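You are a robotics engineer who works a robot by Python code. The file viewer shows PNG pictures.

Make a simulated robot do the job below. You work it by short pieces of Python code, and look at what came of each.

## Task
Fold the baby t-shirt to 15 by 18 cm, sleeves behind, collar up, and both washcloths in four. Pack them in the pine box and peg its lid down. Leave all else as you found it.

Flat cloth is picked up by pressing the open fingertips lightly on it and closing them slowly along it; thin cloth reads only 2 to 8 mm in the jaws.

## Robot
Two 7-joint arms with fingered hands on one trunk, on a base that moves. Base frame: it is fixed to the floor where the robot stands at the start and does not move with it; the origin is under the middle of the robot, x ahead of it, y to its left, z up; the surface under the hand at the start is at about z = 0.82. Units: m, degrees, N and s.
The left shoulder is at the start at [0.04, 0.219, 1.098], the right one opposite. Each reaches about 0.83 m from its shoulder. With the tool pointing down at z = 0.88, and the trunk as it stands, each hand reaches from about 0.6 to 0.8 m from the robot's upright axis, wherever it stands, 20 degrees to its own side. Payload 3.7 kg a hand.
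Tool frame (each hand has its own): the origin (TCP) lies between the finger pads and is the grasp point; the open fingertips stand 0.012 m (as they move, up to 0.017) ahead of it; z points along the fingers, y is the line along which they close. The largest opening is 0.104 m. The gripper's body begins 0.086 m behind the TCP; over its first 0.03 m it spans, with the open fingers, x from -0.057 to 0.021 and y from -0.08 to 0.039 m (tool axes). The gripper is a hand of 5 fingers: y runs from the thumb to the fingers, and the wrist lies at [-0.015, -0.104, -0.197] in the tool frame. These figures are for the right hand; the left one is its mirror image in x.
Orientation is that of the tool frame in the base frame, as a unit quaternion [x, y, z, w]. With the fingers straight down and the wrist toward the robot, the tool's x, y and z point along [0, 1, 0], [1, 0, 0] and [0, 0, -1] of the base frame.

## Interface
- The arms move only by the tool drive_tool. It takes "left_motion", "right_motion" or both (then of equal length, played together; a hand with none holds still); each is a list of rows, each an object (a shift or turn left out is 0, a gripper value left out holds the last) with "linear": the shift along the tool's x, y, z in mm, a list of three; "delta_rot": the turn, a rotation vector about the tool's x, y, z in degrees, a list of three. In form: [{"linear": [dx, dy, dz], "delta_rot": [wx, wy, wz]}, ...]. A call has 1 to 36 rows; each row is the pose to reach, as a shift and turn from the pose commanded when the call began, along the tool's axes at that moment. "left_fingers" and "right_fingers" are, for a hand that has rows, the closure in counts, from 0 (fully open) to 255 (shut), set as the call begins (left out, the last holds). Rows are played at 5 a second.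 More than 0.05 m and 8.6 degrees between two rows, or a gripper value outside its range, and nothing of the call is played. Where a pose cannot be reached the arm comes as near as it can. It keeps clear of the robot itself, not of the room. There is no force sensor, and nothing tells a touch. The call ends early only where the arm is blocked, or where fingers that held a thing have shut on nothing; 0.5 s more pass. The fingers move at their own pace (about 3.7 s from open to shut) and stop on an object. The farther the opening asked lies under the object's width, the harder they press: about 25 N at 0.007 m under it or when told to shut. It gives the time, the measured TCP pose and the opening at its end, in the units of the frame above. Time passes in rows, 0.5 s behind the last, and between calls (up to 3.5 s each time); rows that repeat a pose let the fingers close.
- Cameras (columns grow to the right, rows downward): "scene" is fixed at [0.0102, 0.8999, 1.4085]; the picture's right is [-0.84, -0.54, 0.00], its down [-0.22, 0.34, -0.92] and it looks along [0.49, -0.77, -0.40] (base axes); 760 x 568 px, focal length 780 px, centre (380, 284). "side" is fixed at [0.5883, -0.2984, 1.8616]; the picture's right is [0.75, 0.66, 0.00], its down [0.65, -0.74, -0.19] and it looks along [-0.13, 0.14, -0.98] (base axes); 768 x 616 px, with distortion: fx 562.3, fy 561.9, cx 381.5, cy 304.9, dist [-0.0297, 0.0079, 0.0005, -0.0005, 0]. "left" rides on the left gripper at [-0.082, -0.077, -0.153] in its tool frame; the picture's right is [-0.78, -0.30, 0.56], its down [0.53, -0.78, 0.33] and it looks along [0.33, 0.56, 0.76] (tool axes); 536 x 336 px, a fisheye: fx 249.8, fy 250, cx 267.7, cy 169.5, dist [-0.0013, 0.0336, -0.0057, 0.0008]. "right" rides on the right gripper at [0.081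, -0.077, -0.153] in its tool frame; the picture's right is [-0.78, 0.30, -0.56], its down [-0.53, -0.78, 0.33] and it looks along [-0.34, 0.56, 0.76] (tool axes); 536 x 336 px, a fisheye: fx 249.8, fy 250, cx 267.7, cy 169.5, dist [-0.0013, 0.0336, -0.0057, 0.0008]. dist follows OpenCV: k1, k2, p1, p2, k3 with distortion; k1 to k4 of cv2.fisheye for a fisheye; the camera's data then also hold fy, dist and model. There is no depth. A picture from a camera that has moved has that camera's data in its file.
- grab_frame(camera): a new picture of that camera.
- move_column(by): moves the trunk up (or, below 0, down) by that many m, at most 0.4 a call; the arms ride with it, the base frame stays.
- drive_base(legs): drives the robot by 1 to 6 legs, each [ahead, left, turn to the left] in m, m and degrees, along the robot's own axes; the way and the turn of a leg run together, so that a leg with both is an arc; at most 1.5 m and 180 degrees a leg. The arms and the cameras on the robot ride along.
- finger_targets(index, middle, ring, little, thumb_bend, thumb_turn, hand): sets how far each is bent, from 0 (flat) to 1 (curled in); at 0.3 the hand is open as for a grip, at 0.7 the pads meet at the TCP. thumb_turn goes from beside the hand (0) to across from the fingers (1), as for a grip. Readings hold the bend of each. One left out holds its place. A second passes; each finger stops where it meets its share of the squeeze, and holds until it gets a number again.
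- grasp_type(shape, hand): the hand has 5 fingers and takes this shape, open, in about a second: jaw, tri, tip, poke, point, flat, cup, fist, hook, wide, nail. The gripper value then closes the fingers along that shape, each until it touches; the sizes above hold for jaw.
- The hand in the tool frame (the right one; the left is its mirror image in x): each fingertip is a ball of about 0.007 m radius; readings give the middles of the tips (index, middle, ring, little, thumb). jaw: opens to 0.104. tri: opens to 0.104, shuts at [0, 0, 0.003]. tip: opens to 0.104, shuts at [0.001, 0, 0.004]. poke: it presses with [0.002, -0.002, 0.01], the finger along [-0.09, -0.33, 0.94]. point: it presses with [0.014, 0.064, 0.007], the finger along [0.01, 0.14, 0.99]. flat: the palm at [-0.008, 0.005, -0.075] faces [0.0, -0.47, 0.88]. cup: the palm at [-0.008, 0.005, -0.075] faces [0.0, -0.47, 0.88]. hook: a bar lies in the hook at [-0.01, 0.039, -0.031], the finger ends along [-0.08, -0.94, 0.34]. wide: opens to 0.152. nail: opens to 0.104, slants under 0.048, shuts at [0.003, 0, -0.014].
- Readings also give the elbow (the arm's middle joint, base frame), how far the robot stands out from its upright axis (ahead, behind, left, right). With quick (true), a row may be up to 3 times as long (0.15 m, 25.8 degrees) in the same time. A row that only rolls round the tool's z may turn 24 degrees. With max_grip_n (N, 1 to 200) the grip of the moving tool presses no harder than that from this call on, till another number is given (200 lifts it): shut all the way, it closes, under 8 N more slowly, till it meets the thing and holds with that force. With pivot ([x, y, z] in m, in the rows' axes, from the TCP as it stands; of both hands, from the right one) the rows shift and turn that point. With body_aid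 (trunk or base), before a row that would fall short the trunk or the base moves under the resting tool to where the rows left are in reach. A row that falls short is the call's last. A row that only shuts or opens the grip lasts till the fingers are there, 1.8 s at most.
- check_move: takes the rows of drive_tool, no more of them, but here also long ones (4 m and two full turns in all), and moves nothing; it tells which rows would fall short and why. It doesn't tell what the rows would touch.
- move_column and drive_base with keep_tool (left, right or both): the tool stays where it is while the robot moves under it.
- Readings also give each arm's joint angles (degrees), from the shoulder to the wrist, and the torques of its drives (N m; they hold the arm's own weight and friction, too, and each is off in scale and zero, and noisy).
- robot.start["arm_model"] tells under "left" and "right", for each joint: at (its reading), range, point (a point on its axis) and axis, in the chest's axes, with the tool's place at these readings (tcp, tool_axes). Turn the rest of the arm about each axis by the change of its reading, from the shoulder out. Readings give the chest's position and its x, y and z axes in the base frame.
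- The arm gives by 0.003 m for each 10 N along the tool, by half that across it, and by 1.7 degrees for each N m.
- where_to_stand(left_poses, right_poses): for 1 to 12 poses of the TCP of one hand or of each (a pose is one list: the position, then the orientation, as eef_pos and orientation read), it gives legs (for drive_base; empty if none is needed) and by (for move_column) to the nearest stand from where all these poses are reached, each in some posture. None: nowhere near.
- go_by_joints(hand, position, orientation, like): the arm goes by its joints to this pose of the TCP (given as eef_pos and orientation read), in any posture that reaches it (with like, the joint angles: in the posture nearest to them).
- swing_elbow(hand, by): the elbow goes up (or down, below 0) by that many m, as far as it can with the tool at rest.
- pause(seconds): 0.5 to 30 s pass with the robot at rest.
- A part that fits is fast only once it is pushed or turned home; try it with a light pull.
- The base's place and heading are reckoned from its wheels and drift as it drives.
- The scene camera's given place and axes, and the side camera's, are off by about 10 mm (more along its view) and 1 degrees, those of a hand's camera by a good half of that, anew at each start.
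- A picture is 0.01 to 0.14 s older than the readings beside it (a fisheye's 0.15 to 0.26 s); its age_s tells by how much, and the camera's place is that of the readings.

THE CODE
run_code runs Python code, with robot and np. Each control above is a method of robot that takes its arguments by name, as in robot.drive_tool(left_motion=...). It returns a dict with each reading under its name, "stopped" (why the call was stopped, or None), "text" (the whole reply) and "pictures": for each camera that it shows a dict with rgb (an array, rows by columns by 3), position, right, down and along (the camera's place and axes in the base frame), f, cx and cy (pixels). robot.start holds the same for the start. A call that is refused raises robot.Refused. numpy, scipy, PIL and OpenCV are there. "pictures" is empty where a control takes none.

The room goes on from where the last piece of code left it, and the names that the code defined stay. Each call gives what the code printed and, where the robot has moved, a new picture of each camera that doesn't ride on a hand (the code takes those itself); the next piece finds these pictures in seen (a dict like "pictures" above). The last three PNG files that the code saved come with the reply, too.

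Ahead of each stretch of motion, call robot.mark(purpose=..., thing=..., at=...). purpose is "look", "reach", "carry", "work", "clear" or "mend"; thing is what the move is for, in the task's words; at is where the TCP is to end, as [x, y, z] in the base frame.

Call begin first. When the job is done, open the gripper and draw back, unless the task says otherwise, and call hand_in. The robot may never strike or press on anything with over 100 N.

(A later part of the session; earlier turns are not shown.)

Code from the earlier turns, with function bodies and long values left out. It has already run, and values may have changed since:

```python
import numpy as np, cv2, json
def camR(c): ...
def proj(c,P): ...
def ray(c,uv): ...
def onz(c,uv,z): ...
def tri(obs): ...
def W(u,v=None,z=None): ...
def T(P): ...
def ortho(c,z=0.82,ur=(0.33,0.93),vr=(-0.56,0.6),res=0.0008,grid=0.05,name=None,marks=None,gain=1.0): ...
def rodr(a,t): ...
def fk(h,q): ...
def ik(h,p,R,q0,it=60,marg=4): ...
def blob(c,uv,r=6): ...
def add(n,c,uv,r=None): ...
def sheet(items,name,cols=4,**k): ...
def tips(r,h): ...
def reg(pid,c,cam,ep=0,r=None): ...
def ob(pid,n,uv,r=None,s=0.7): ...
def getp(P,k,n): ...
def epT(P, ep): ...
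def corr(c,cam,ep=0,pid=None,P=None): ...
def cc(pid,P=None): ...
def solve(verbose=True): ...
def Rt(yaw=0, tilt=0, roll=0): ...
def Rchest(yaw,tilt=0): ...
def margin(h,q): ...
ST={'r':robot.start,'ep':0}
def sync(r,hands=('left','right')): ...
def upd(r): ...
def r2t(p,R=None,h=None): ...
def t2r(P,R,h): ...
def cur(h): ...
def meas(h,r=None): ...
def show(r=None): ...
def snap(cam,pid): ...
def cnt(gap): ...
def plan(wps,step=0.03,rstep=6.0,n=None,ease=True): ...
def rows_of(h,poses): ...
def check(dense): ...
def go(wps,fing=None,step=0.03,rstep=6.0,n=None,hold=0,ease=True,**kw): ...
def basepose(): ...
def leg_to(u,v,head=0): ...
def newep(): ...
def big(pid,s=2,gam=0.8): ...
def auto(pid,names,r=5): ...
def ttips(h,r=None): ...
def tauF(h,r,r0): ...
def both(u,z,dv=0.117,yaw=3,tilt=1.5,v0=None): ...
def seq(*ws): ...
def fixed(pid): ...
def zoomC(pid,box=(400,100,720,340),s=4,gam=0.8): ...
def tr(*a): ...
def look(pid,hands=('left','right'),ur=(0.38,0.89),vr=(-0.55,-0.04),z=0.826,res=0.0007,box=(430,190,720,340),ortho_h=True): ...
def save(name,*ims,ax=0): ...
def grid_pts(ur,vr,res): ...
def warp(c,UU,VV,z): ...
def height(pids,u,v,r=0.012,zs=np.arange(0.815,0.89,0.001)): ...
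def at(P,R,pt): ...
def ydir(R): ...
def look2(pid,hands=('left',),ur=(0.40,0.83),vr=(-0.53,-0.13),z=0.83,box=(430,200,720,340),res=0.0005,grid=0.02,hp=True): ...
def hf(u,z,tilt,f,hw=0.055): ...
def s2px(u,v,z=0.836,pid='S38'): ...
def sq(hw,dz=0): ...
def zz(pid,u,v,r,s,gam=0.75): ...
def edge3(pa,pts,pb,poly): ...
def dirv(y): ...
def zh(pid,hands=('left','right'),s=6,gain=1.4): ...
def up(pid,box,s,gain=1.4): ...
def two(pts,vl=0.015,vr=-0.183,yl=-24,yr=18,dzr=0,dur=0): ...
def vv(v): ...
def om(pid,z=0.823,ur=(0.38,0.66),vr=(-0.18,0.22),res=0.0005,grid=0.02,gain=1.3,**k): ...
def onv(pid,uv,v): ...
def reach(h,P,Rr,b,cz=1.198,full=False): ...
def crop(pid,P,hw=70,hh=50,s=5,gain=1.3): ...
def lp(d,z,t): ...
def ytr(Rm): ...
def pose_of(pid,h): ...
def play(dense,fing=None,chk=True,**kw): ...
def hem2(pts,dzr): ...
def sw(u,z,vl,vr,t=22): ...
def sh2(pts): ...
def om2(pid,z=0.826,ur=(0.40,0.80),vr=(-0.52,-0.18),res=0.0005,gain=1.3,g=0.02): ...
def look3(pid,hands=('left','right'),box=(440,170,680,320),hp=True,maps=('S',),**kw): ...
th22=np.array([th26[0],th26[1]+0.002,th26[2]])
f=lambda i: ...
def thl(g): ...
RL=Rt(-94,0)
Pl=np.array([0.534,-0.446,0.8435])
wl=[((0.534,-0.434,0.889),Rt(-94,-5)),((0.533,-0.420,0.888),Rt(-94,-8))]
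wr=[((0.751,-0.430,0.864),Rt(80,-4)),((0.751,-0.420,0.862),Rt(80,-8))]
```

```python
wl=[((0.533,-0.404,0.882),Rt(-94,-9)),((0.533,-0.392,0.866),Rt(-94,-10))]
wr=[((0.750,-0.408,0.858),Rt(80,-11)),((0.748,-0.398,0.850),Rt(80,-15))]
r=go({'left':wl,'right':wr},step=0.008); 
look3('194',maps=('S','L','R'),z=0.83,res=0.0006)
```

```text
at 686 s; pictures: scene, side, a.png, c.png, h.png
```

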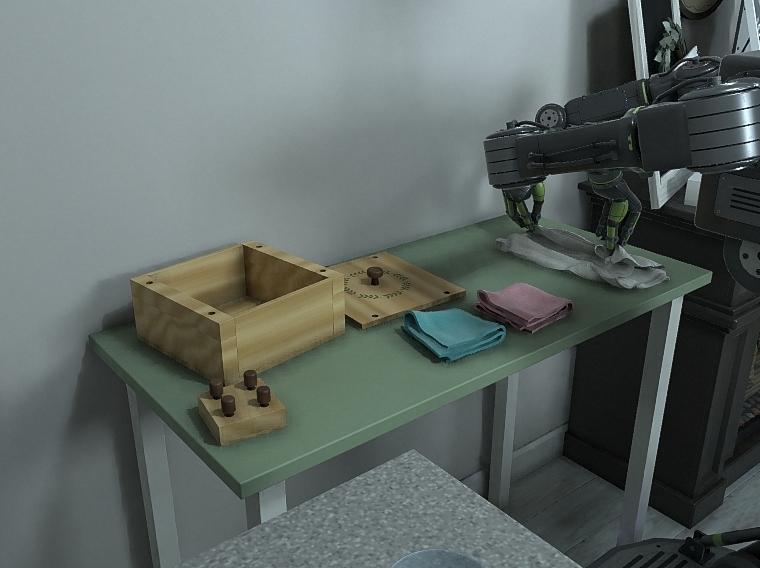

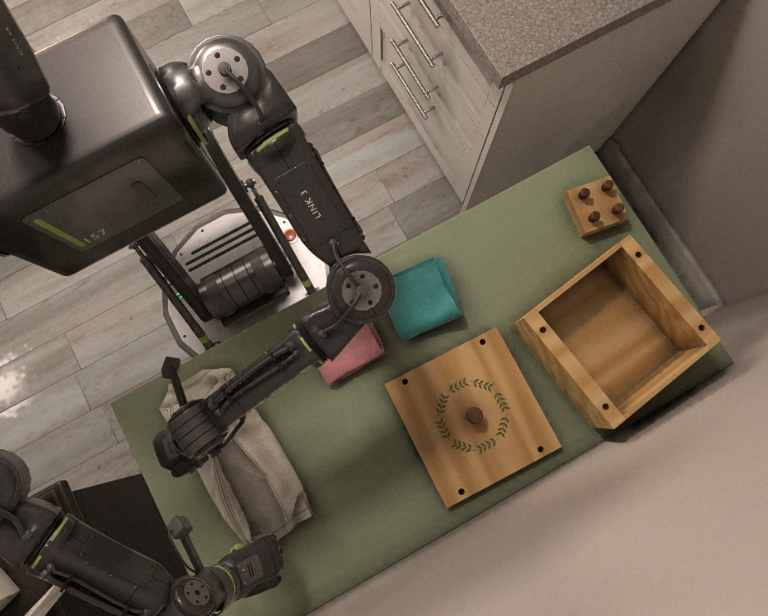

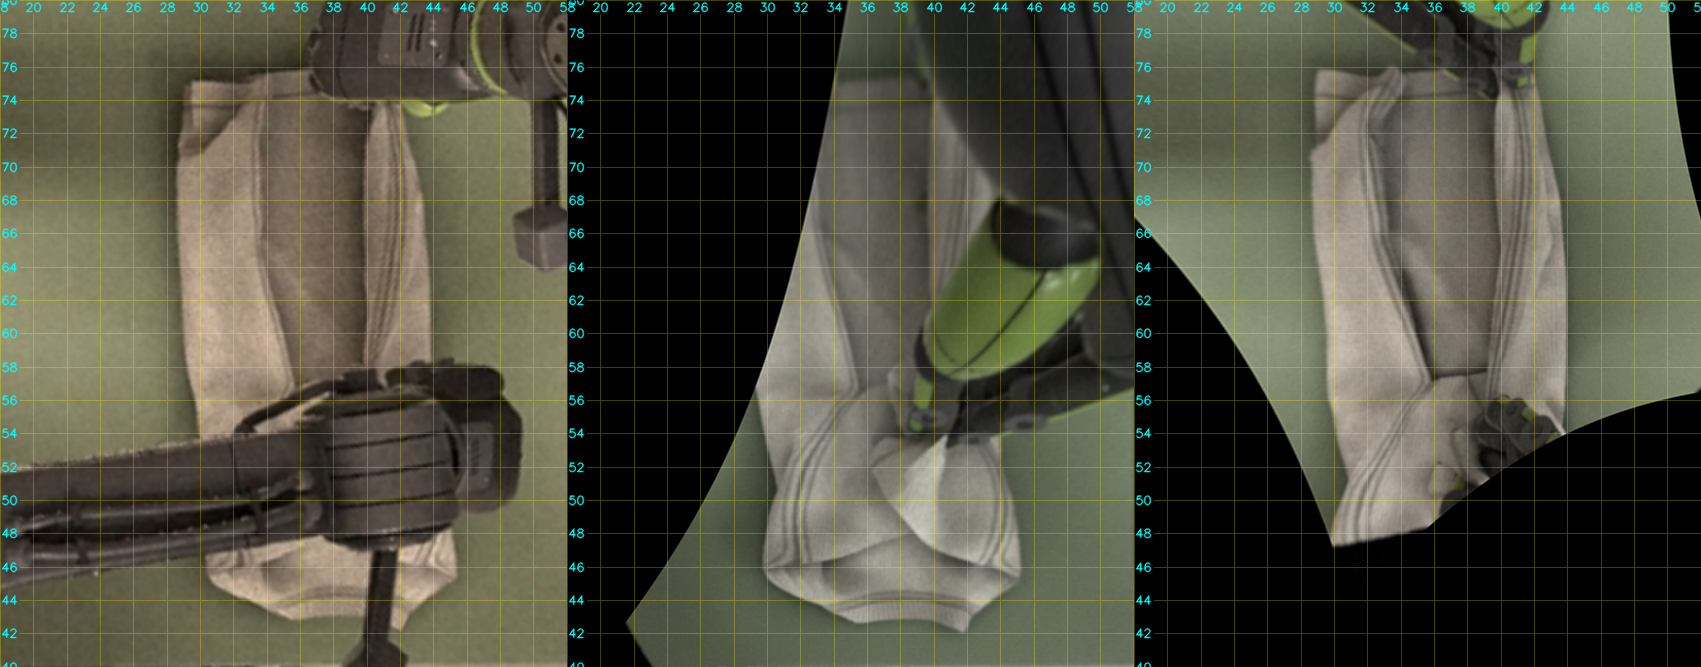

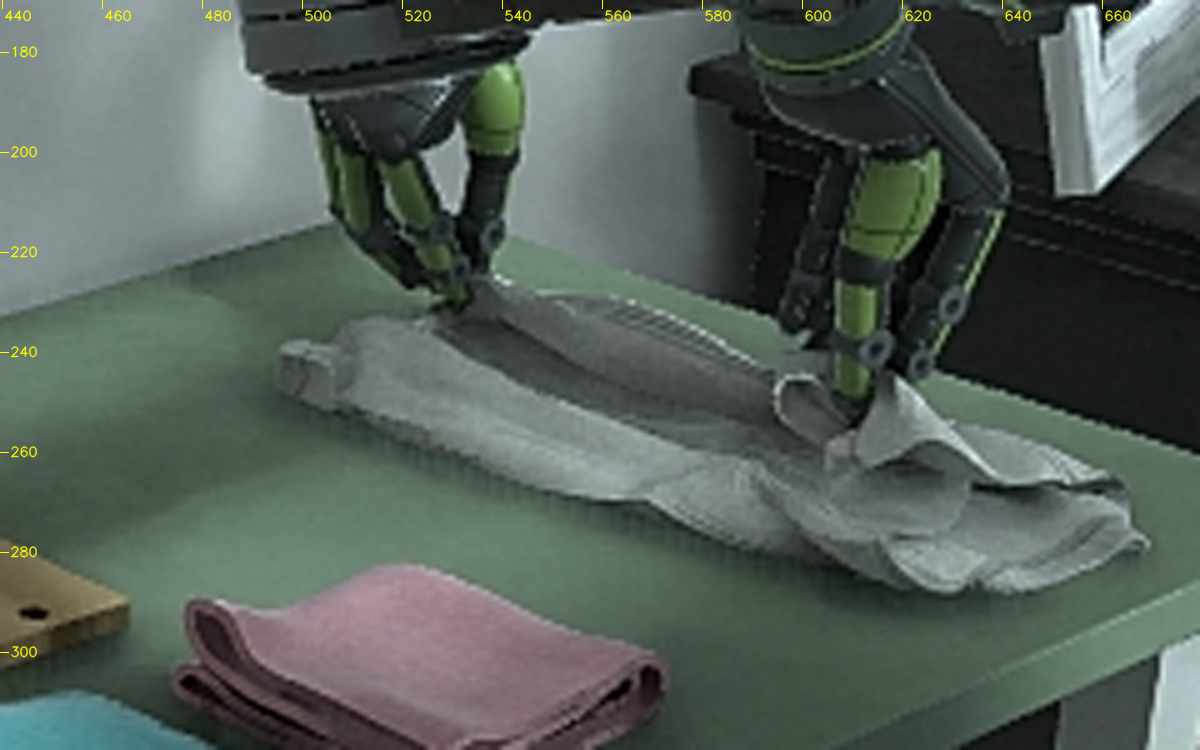

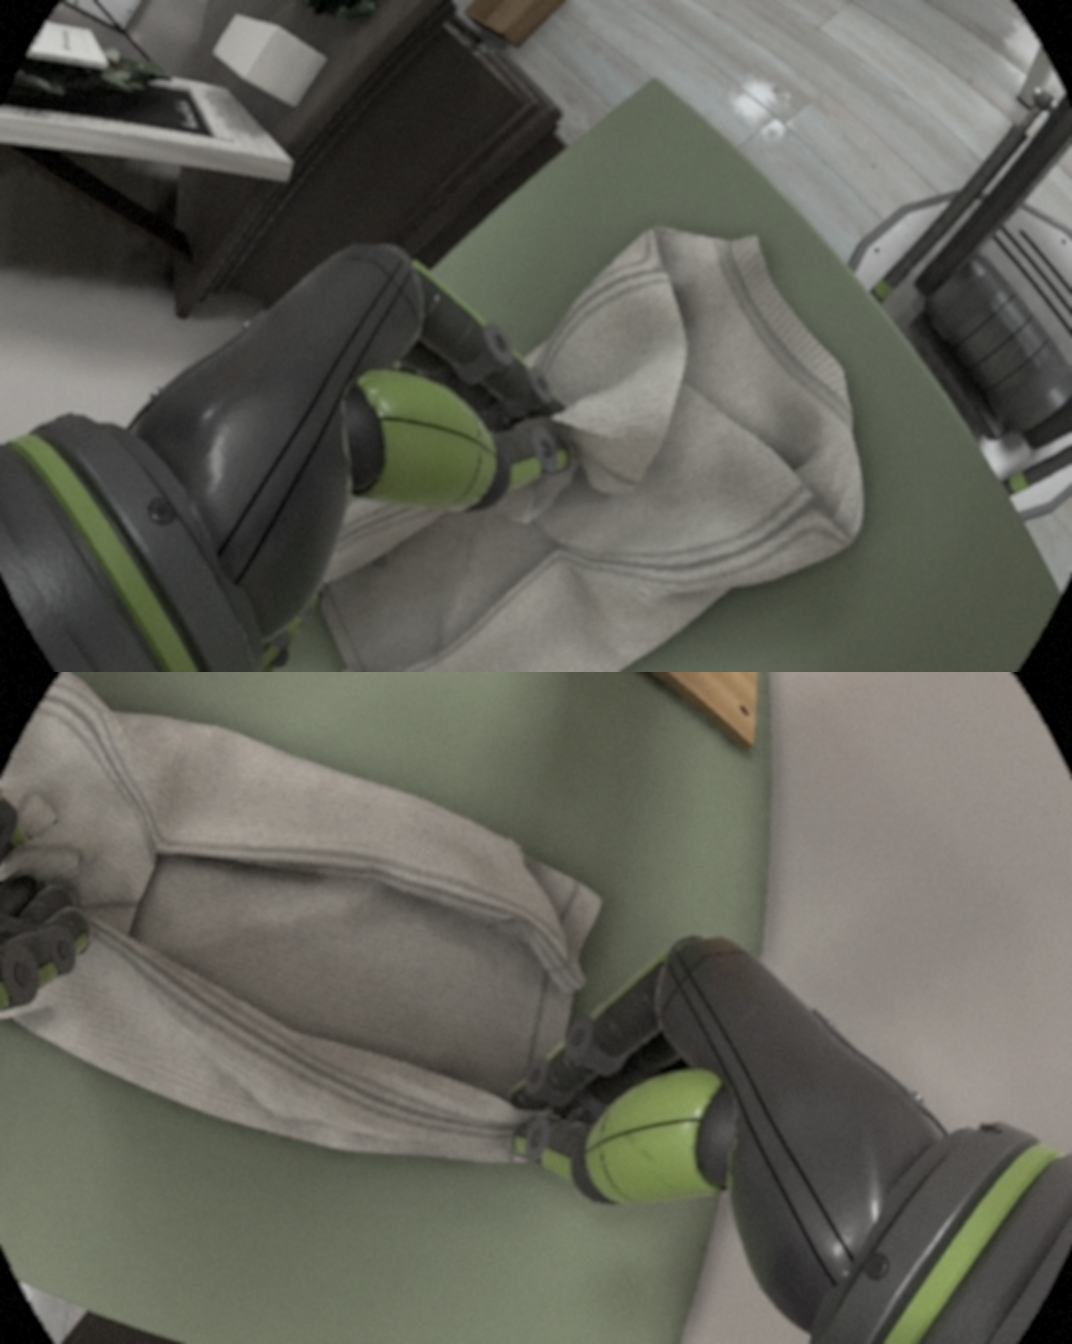

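```python
robot.mark(purpose='clear',thing='baby t-shirt',at=W(0.52,-0.36,0.90).tolist())
d=plan({'left':[((0.533,-0.391,0.856),Rt(-94,-8))],'right':[((0.748,-0.400,0.845),Rt(80,-17))]},n=4,ease=False)
for h in d: d[h]+=[d[h][-1]]*6
r=play(d,fing={'left':cnt(0.026),'right':cnt(0.022)}); print(ttips('right'))
snap('right','R195')
P1,R1=at((0.744,-0.420,0.861),Rt(80,-10),th22); P2,R2=at((0.744,-0.443,0.858),Rt(80,10),th22)
r=go({'right':[(P1,R1),(P2,R2)],'left':[((0.531,-0.389,0.885),Rt(-92,-5)),((0.50,-0.33,0.915),Rt(-70,0))]},step=0.025); show()
look3('196',maps=('S','L','R'),z=0.83,res=0.0006)
save('h.png',up('R195',(170,150,330,280),5,1.4),up('R196',(170,130,330,260),5,1.4),ax=1)
```

```text
[[ 0.7447 -0.3844  0.8351]
 [ 0.7617 -0.3869  0.8346]
 [ 0.7779 -0.3892  0.8384]
 [ 0.7936 -0.3849  0.8495]
 [ 0.7453 -0.4213  0.8463]]
t 690.3 stopped None chest [0.0499, -0.3258, 1.1989] base [0.0473, -0.326, -17.9]
left at [ 0.4997 -0.332   0.9157] cmd [ 0.5   -0.33   0.915] gap 0.0246 q [72.0, 27.0, -89.0, 120.0, 57.0, -58.0, 26.0] tau [12.22, -2.31, 7.59, 1.58, -0.23, 0.62, 0.08]
right at [ 0.7466 -0.4276  0.8632] cmd [ 0.7471 -0.4256  0.8642] gap 0.0244 q [76.0, 30.0, -95.0, 48.0, 139.0, -56.0, -83.0] tau [17.96, 0.97, 3.95, -0.33, 1.03, 0.05, 0.0]
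at 690 s; pictures: scene, side, a.png, c.png, h.png
```

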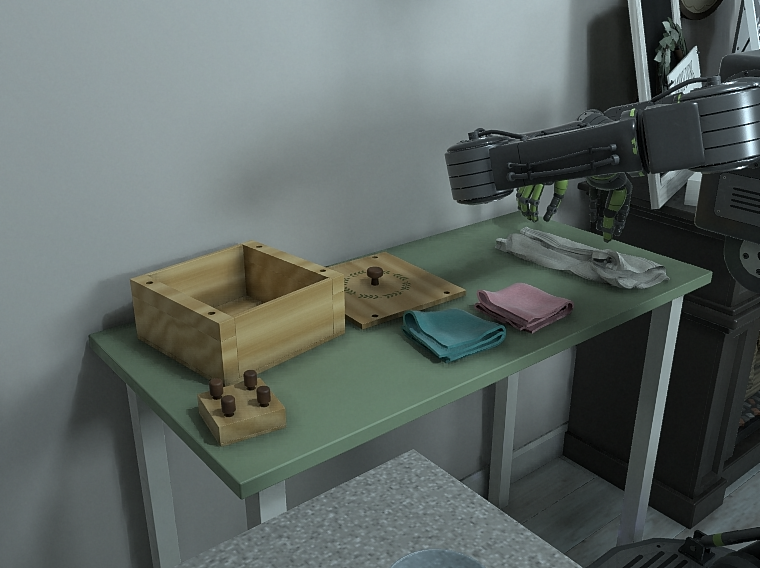

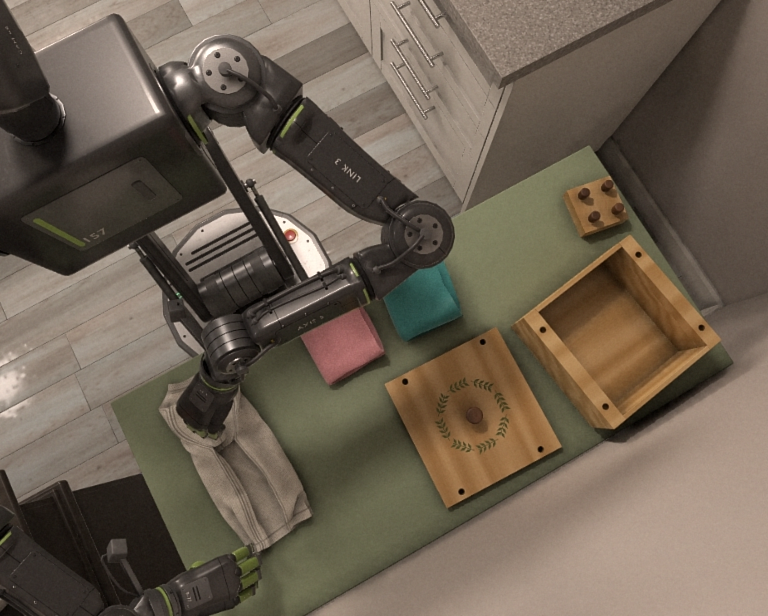

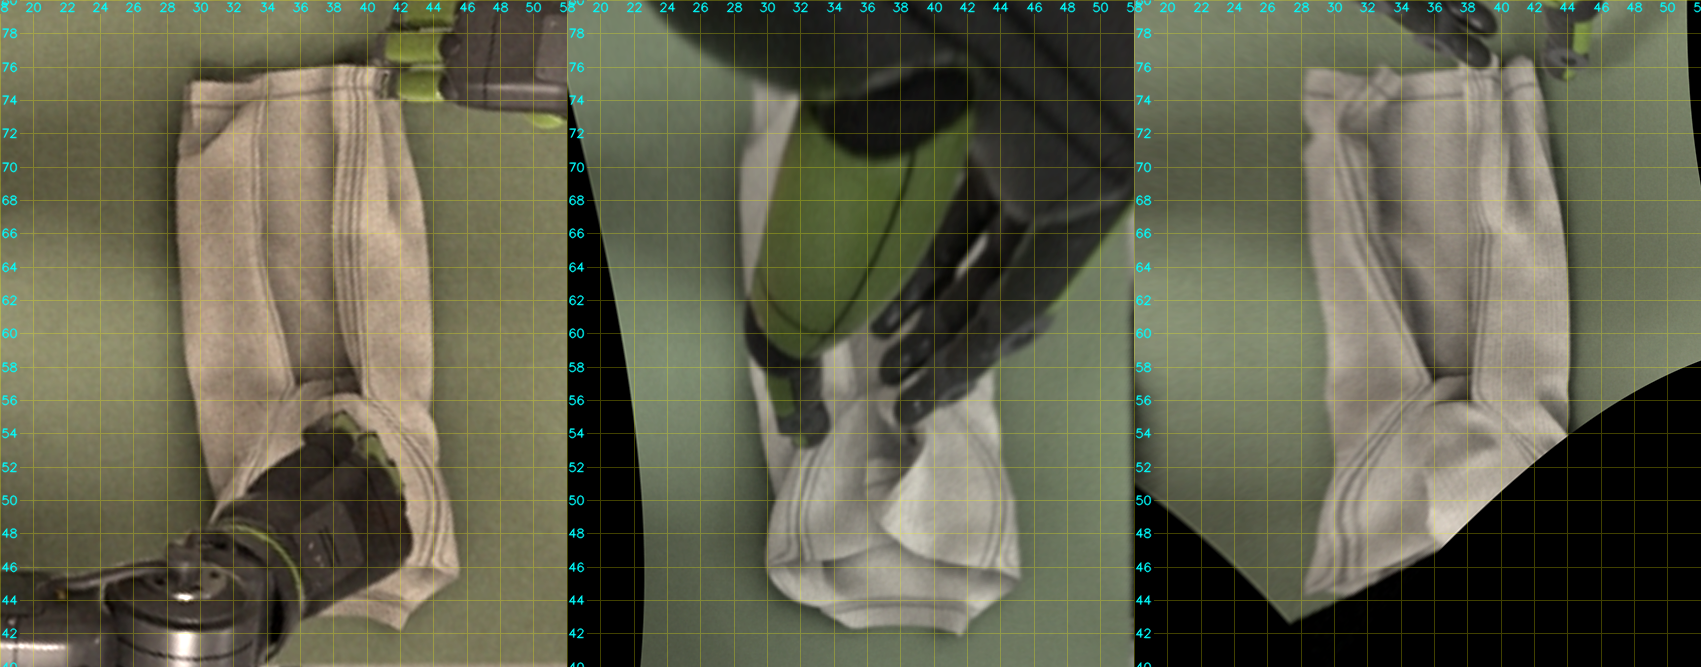

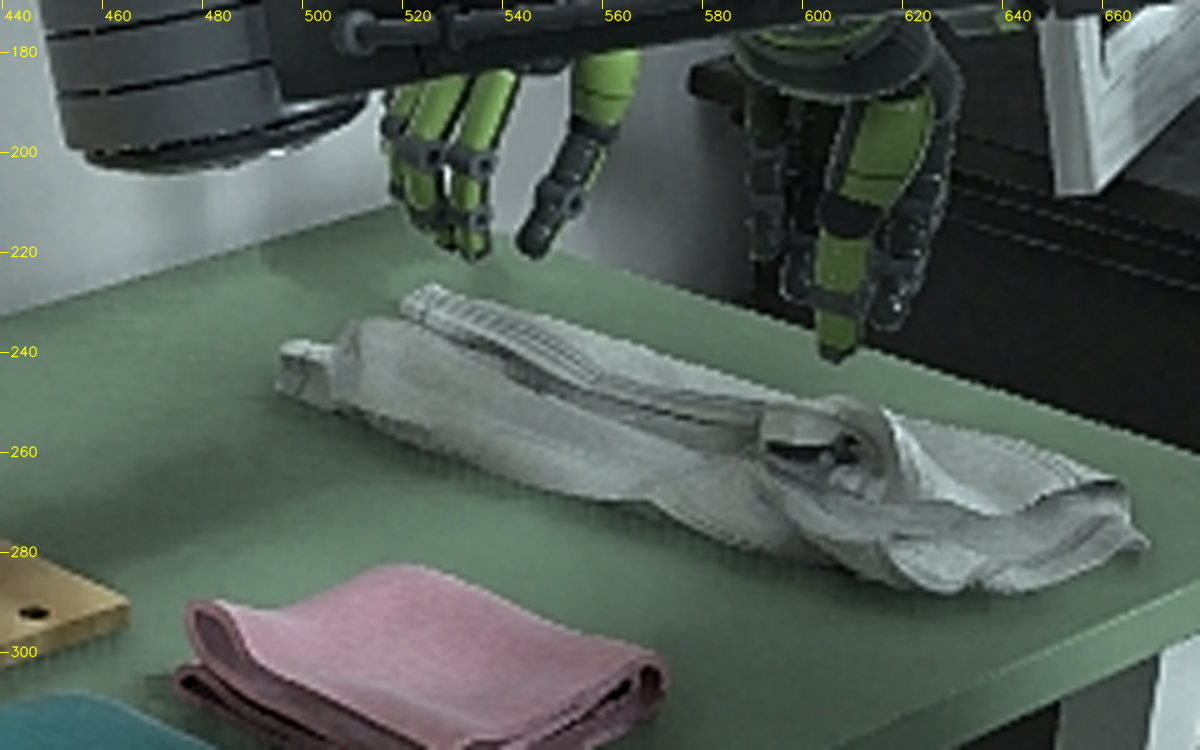

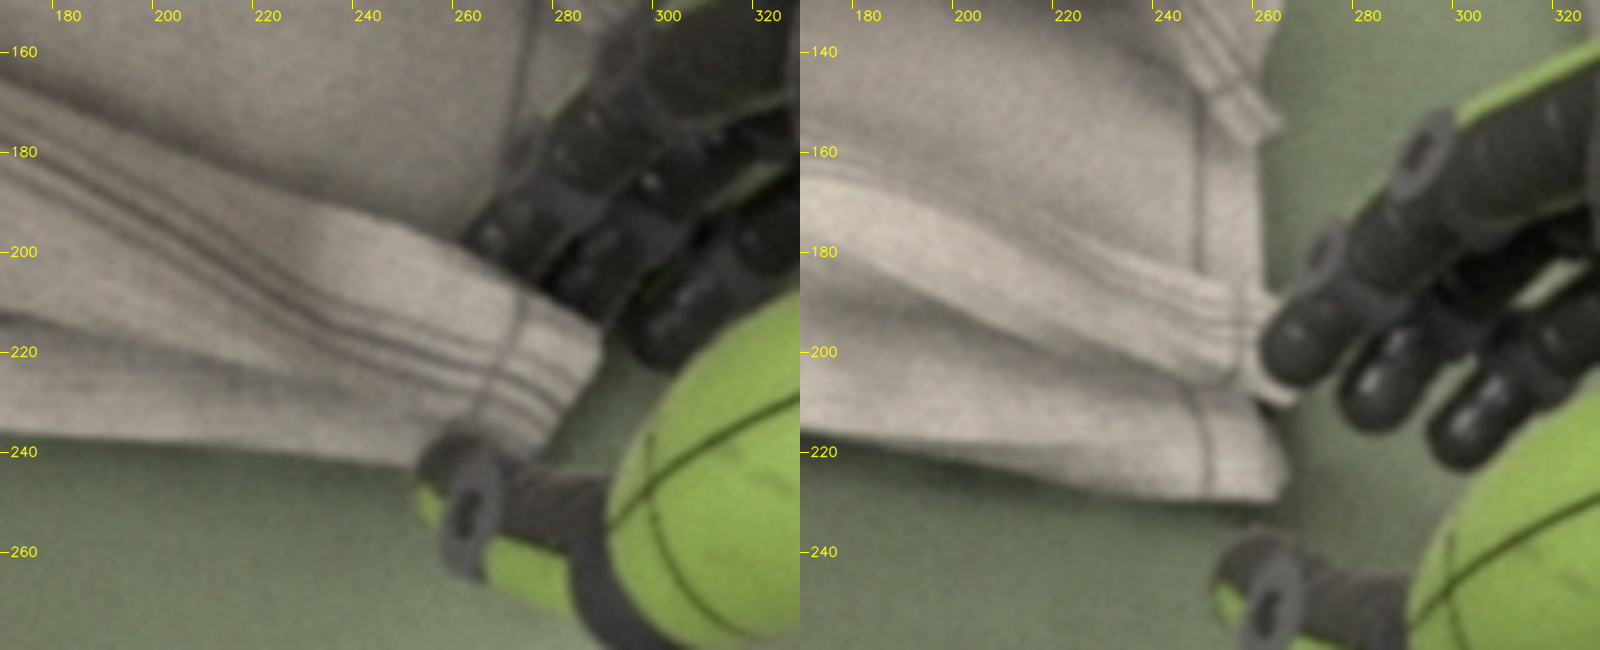

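```python
def pair(c,half,dyaw,yaw,tilt,roll):
    s=np.array([-np.sin(np.radians(yaw)),np.cos(np.radians(yaw)),0])
    c=np.array(c,float)
    return (c+s*half,Rt(yaw-dyaw,tilt,-roll)),(c-s*half,Rt(yaw+dyaw,tilt,roll))
def two(lst): 
    ps=[pair(*a) for a in lst]; return {'left':[p[0] for p in ps],'right':[p[1] for p in ps]}
for half,dy,ro in [(0.05,20,9),(0.05,30,7),(0.052,25,9),(0.055,25,9),(0.055,35,7)]:
    w=two([((0.733,-0.356,0.89),half+0.015,dy,4,0,ro),((0.733,-0.356,0.836),half,dy,4,0,ro),((0.69,-0.359,0.90),half,dy,4,0,ro),((0.59,-0.366,0.93),half,dy,4,0,ro),((0.485,-0.373,0.868),half,dy,4,0,ro)])
    print(half,dy,ro,check(plan(w,step=0.04)).split('\n')[0:3][0][:400])
```

```text
0.05 20 9 every row is in reach
0.05 30 7 every row is in reach
0.052 25 9 every row is in reach
0.055 25 9 every row is in reach
0.055 35 7 every row is in reach
at 690 s; pictures: scene, side
```

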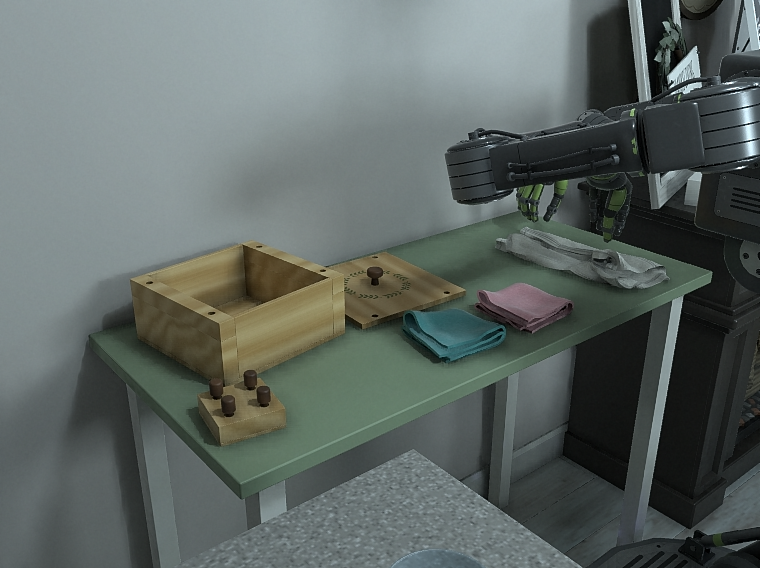

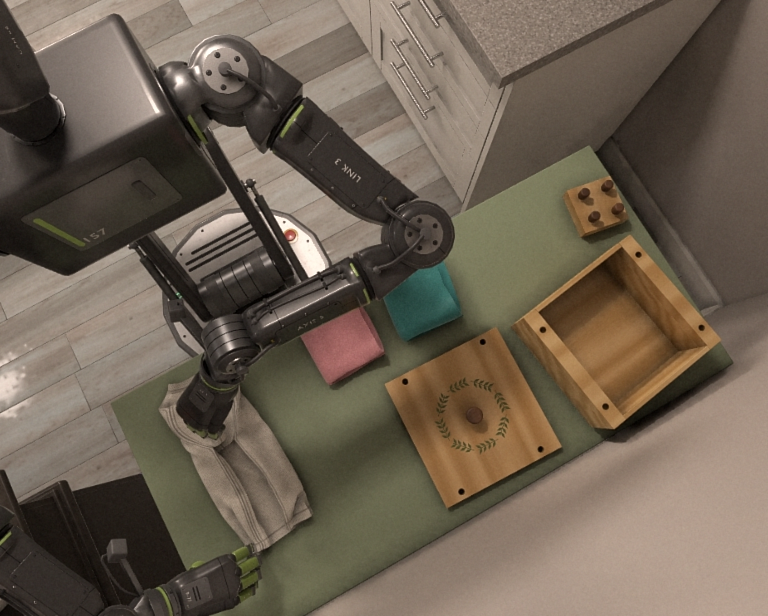

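```python
robot.mark(purpose='reach',thing='baby t-shirt',at=W(0.733,-0.305,0.868).tolist())
(lp,lR),(rp,rR)=pair((0.733,-0.356,0.868),0.051,28,4,0,8)
wl=[((0.58,-0.285,0.92),Rt(-52,0,-3)),((0.70,-0.285,0.90),Rt(-30,0,-8)),(lp,lR)]
wr=[((0.746,-0.432,0.885),Rt(62,6,3)),((0.74,-0.42,0.885),Rt(40,2,7)),(rp,rR)]
r=go({'left':wl,'right':wr},fing={'left':cnt(0.034),'right':cnt(0.034)}); show()
look3('197',maps=('S','L','R'),z=0.832,ur=(0.62,0.82),vr=(-0.46,-0.26),res=0.0004)
print(ttips('left'));print(ttips('right'))
```

```text
t 693.4 stopped None chest [0.0504, -0.3258, 1.1976] base [0.0473, -0.326, -17.9]
left at [ 0.7292 -0.3073  0.8685] cmd [ 0.7294 -0.3051  0.868 ] gap 0.0327 q [70.0, 17.0, -83.0, 76.0, 52.0, -52.0, 44.0] tau [15.99, -2.45, 7.43, 1.76, -0.39, 0.63, 0.13]
right at [ 0.7368 -0.4094  0.8675] cmd [ 0.7366 -0.4069  0.868 ] gap 0.035 q [99.0, 29.0, -134.0, 78.0, 116.0, -16.0, 5.0] tau [17.27, -0.97, 4.23, -3.05, 0.35, 0.57, -0.12]
[[ 0.7493 -0.3231  0.8646]
 [ 0.7551 -0.3069  0.863 ]
 [ 0.7619 -0.2919  0.8647]
 [ 0.7705 -0.2783  0.8759]
 [ 0.7055 -0.2968  0.8652]]
[[ 0.7542 -0.3913  0.8643]
 [ 0.7628 -0.4055  0.8623]
 [ 0.7731 -0.4194  0.863 ]
 [ 0.7816 -0.4319  0.8736]
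 [ 0.7147 -0.4217  0.8649]]
at 693 s; pictures: scene, side, a.png, c.png, h.png
```

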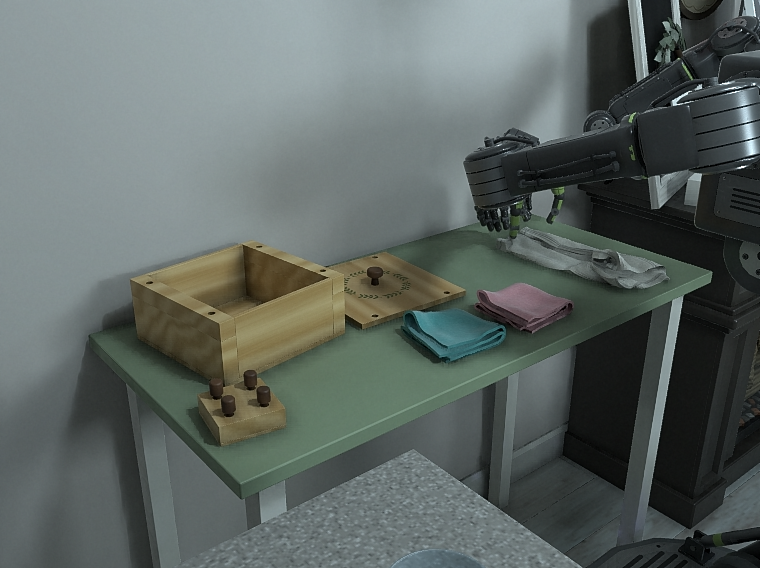

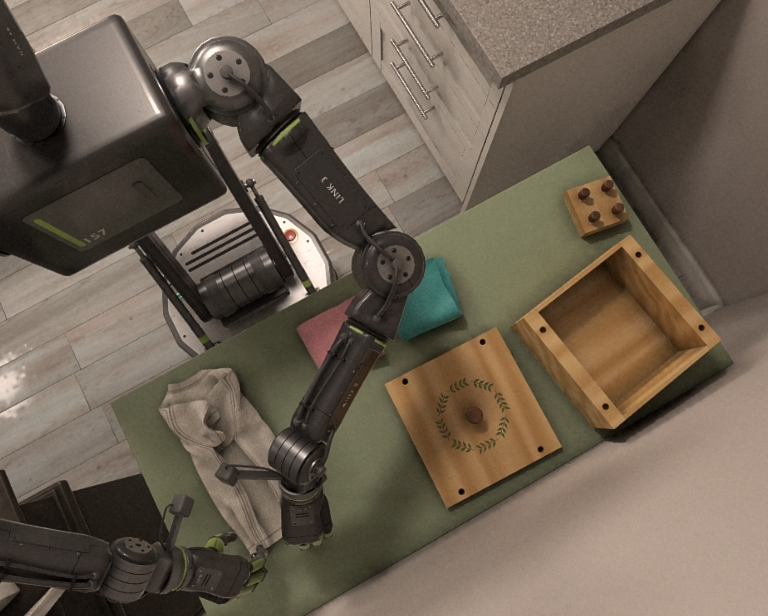

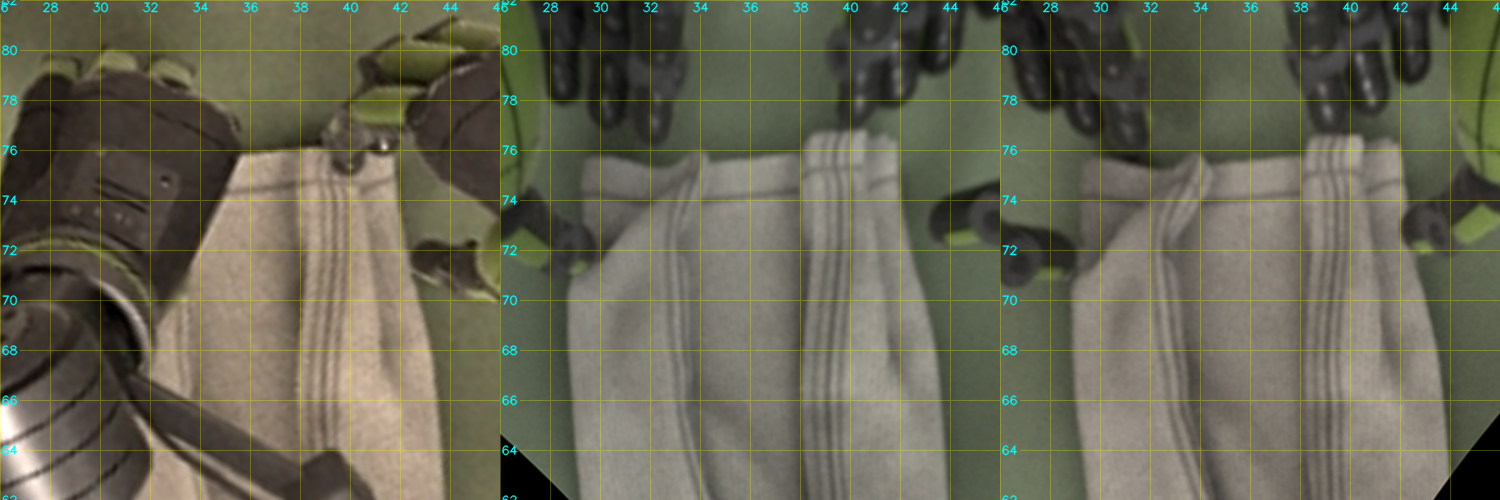

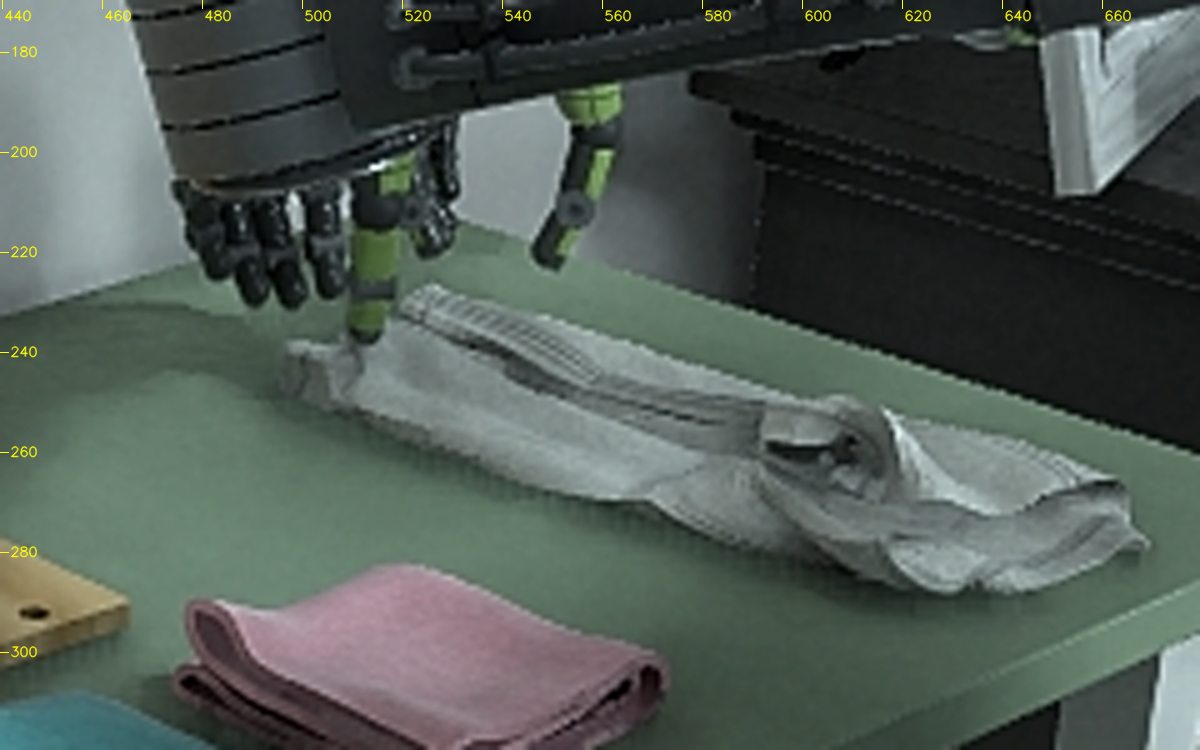

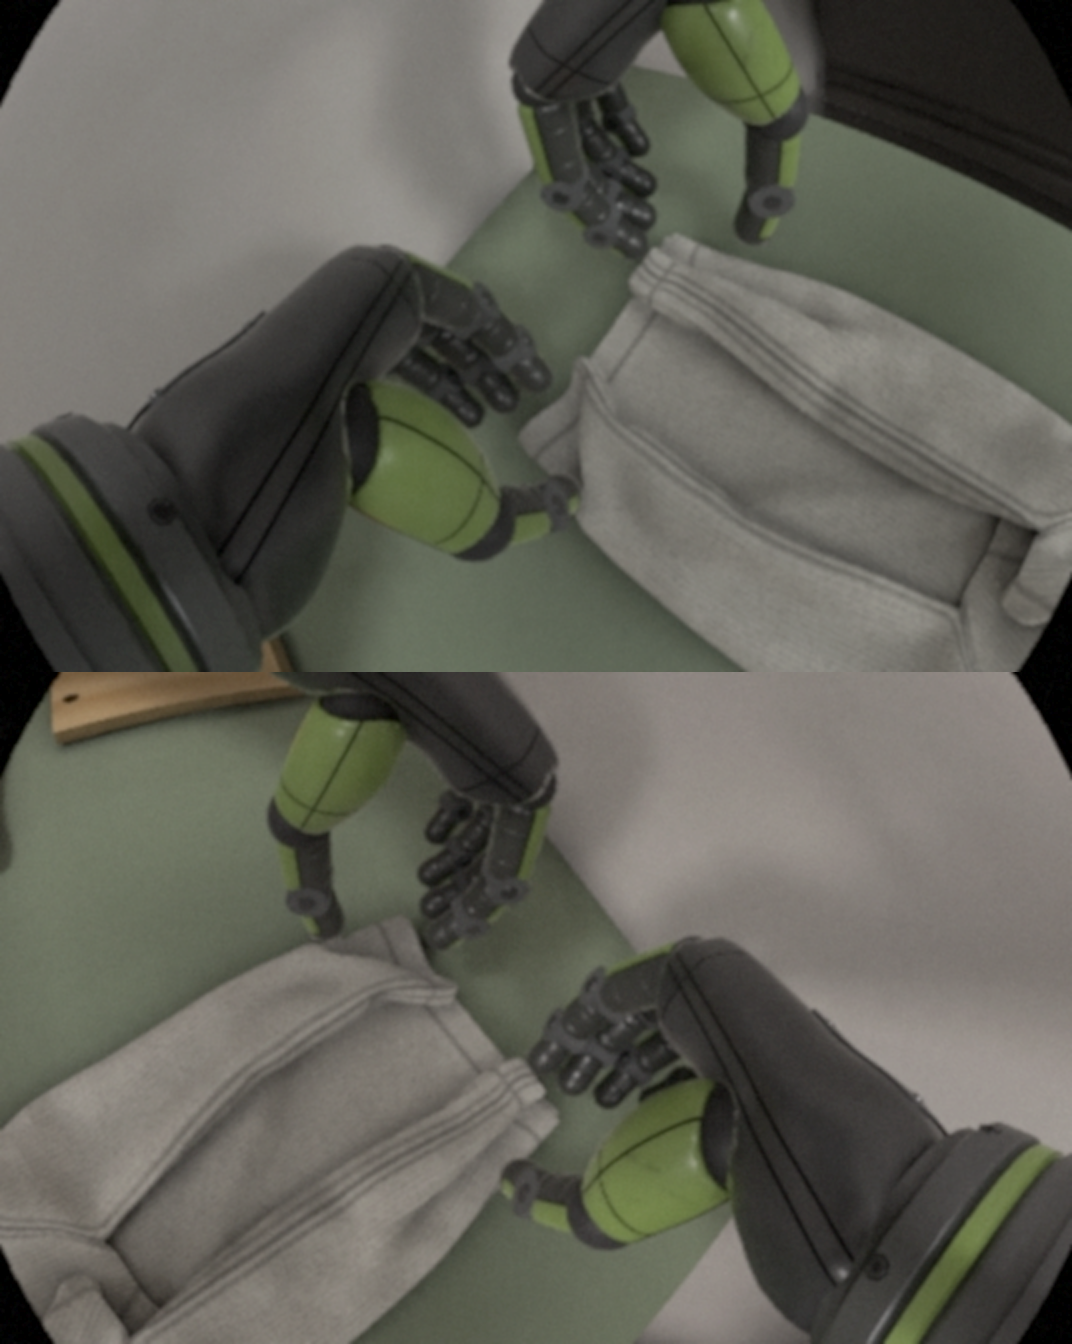

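```python
RL=Rt(-22,1,-7); RR=Rt(30,1,7)
Pl=np.array([0.7295,-0.3095,0.8350]); Pr=np.array([0.737,-0.4005,0.8345])
rf=ST['r']
r=go({'left':[(Pl+[0,0,0.015],RL),(Pl,RL)],'right':[(Pr+[0,0,0.015],RR),(Pr,RR)]},step=0.012); show()
print(ttips('left'));print(ttips('right'))
look3('198',maps=('L','R'),z=0.83,ur=(0.62,0.82),vr=(-0.46,-0.26),res=0.0003,box=None)
```

```text
t 695.1 stopped None chest [0.0492, -0.3252, 1.1995] base [0.0473, -0.326, -17.9]
left at [ 0.7294 -0.3112  0.8381] cmd [ 0.7295 -0.3095  0.835 ] gap 0.0334 q [67.0, 15.0, -85.0, 73.0, 46.0, -50.0, 48.0] tau [13.06, -2.17, 5.41, 0.98, -0.27, 0.27, 0.07]
right at [ 0.7369 -0.402   0.8357] cmd [ 0.737  -0.4005  0.8345] gap 0.0354 q [95.0, 27.0, -135.0, 77.0, 97.0, -11.0, 24.0] tau [15.48, -0.63, 3.01, -2.39, 0.3, 0.15, -0.16]
[[ 0.7501 -0.3263  0.8346]
 [ 0.7555 -0.31    0.8332]
 [ 0.7617 -0.2948  0.8352]
 [ 0.7696 -0.281   0.8466]
 [ 0.7055 -0.3015  0.8343]]
[[ 0.755  -0.3846  0.8331]
 [ 0.7632 -0.3991  0.8313]
 [ 0.7729 -0.4134  0.8323]
 [ 0.7806 -0.4263  0.8432]
 [ 0.7144 -0.4135  0.8324]]
at 695 s; pictures: scene, side, a.png, h.png
```

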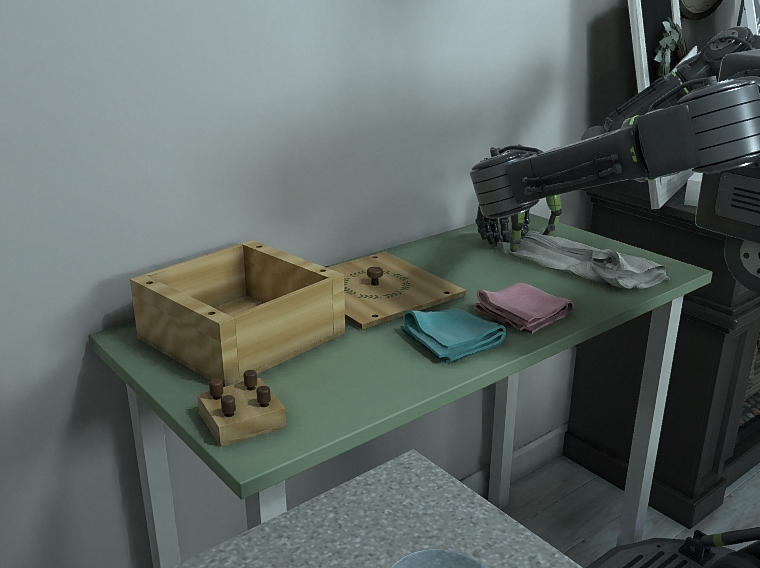

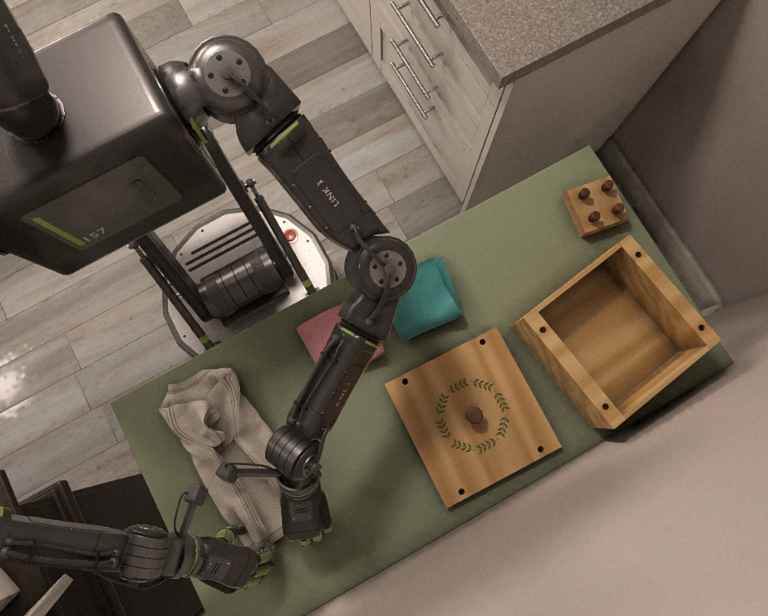

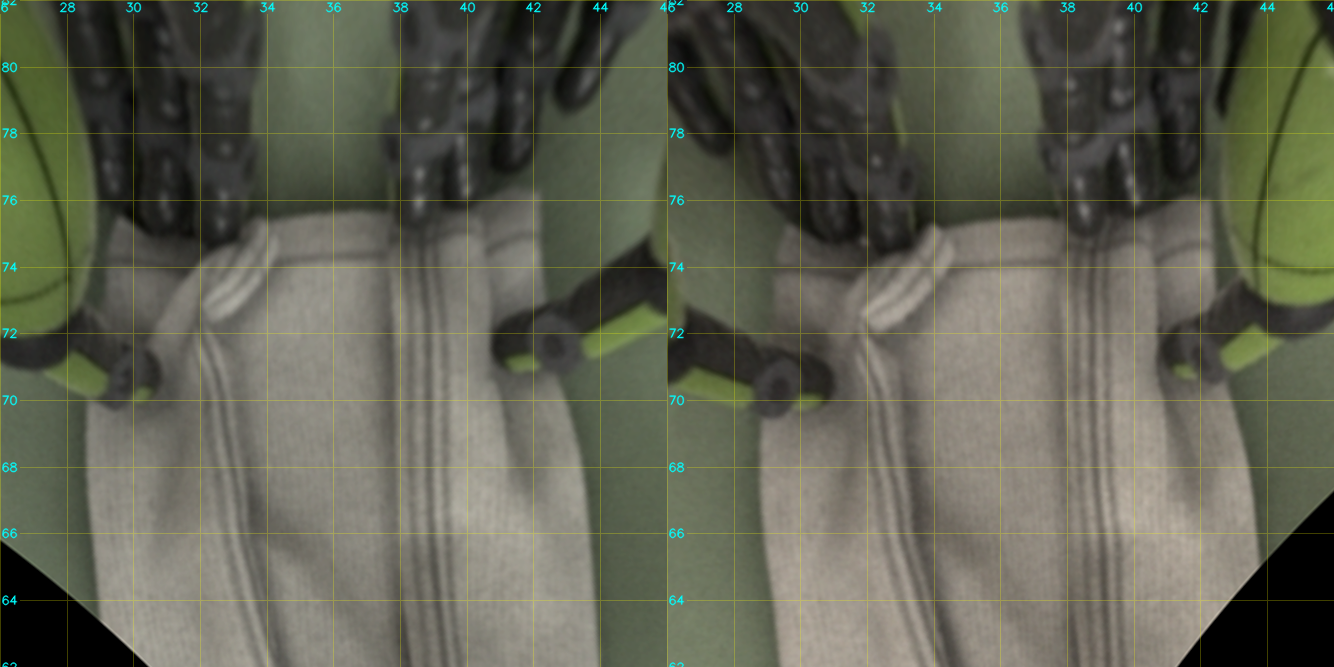

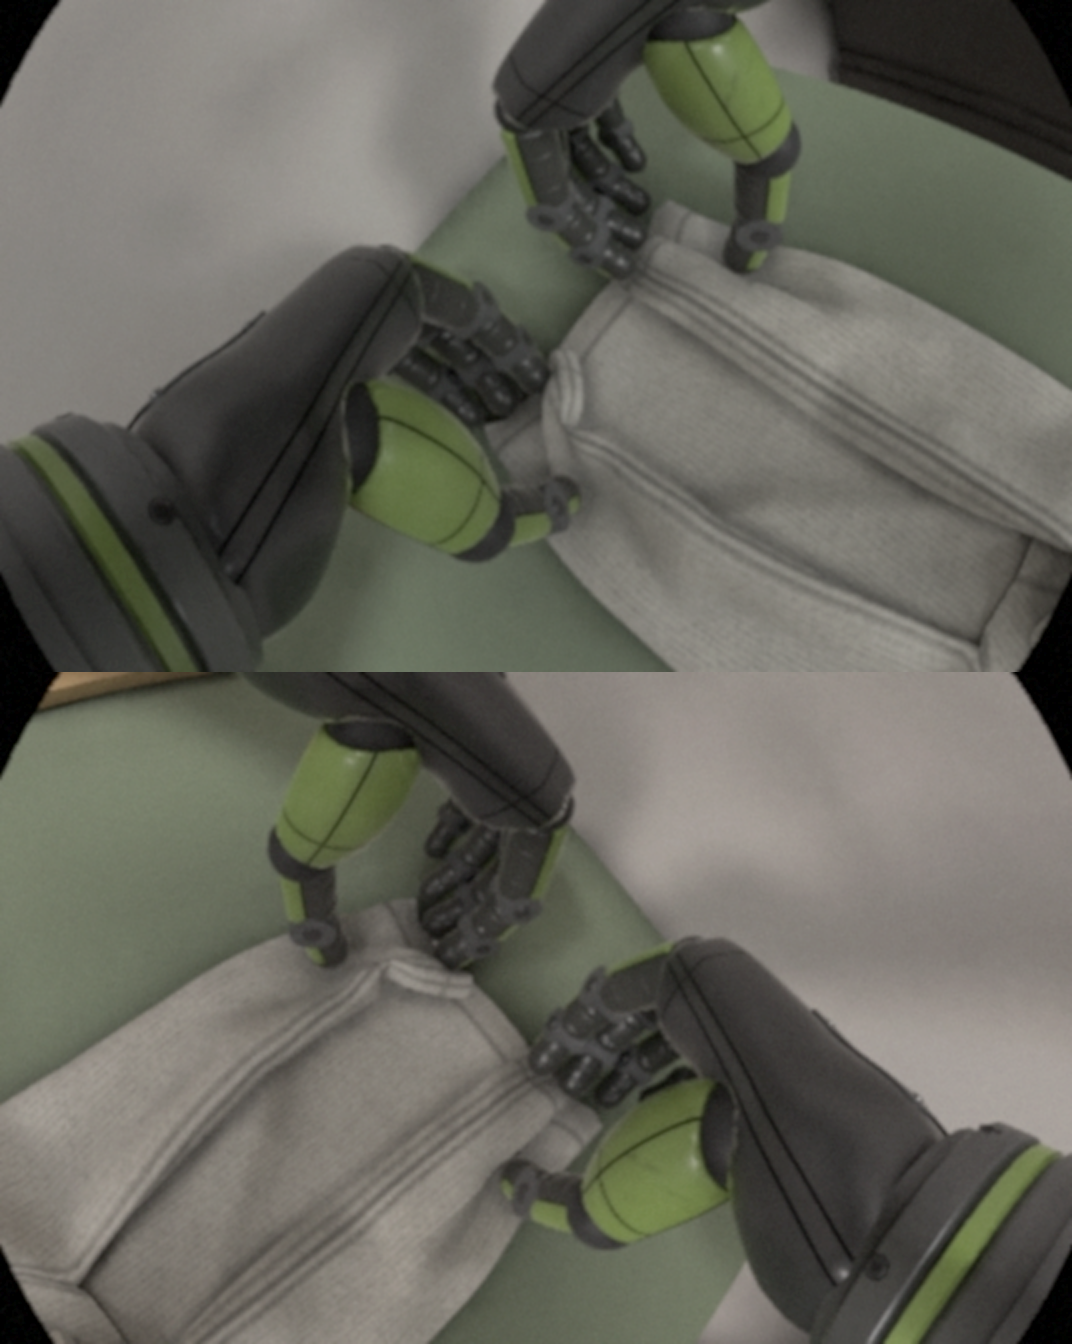

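```python
robot.mark(purpose='work',thing='baby t-shirt',at=W(0.485,-0.32,0.87).tolist())
yl=T(RL[:,1]); yr=T(RR[:,1]); yl[2]=0; yr[2]=0
f=lambda i:min(1,(i+1)/6)
d={'left':[(Pl-yl*0.015*f(i)+[0,0,0.0003],RL) for i in range(8)],'right':[(Pr-yr*0.016*f(i)+np.array([0,0,-0.0013]),RR) for i in range(8)]}
r=play(d,fing={'left':255,'right':255}); show()
snap('left','L199'); snap('right','R199')
Pl=cur('left')[0]; Pr=cur('right')[0]
r=go({'left':[(Pl+[-0.002,0,0.018],RL),(Pl+[-0.010,0,0.04],RL)],'right':[(Pr+[-0.002,0,0.019],RR),(Pr+[-0.010,0,0.042],RR)]},step=0.014); show()
look3('200',maps=('S',))
```

```text
t 697.2 stopped None chest [0.0494, -0.3253, 1.2017] base [0.0473, -0.326, -17.9]
left at [ 0.7159 -0.3067  0.8392] cmd [ 0.7156 -0.3039  0.8353] gap 0.0 q [66.0, 17.0, -85.0, 78.0, 44.0, -51.0, 50.0] tau [12.28, -0.65, 5.45, 1.47, -0.3, -0.07, 0.09]
right at [ 0.7244 -0.4086  0.8361] cmd [ 0.7231 -0.4085  0.8332] gap 0.0 q [91.0, 32.0, -126.0, 81.0, 83.0, -16.0, 31.0] tau [13.18, 0.41, 1.69, -1.96, 0.06, -0.34, -0.16]
t 699.1 stopped None chest [0.0502, -0.3259, 1.198] base [0.0473, -0.326, -17.9]
left at [ 0.705  -0.3062  0.8764] cmd [ 0.7056 -0.3039  0.8753] gap 0.0 q [69.0, 19.0, -83.0, 85.0, 46.0, -57.0, 52.0] tau [14.64, -0.98, 7.36, 1.87, -0.58, 0.29, 0.13]
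right at [ 0.7131 -0.4104  0.8746] cmd [ 0.7131 -0.4085  0.8752] gap 0.0 q [94.0, 37.0, -122.0, 88.0, 79.0, -23.0, 34.0] tau [16.63, -0.84, 4.7, -1.64, 0.12, 0.29, -0.09]
at 699 s; pictures: scene, side, a.png, c.png, h.png
```

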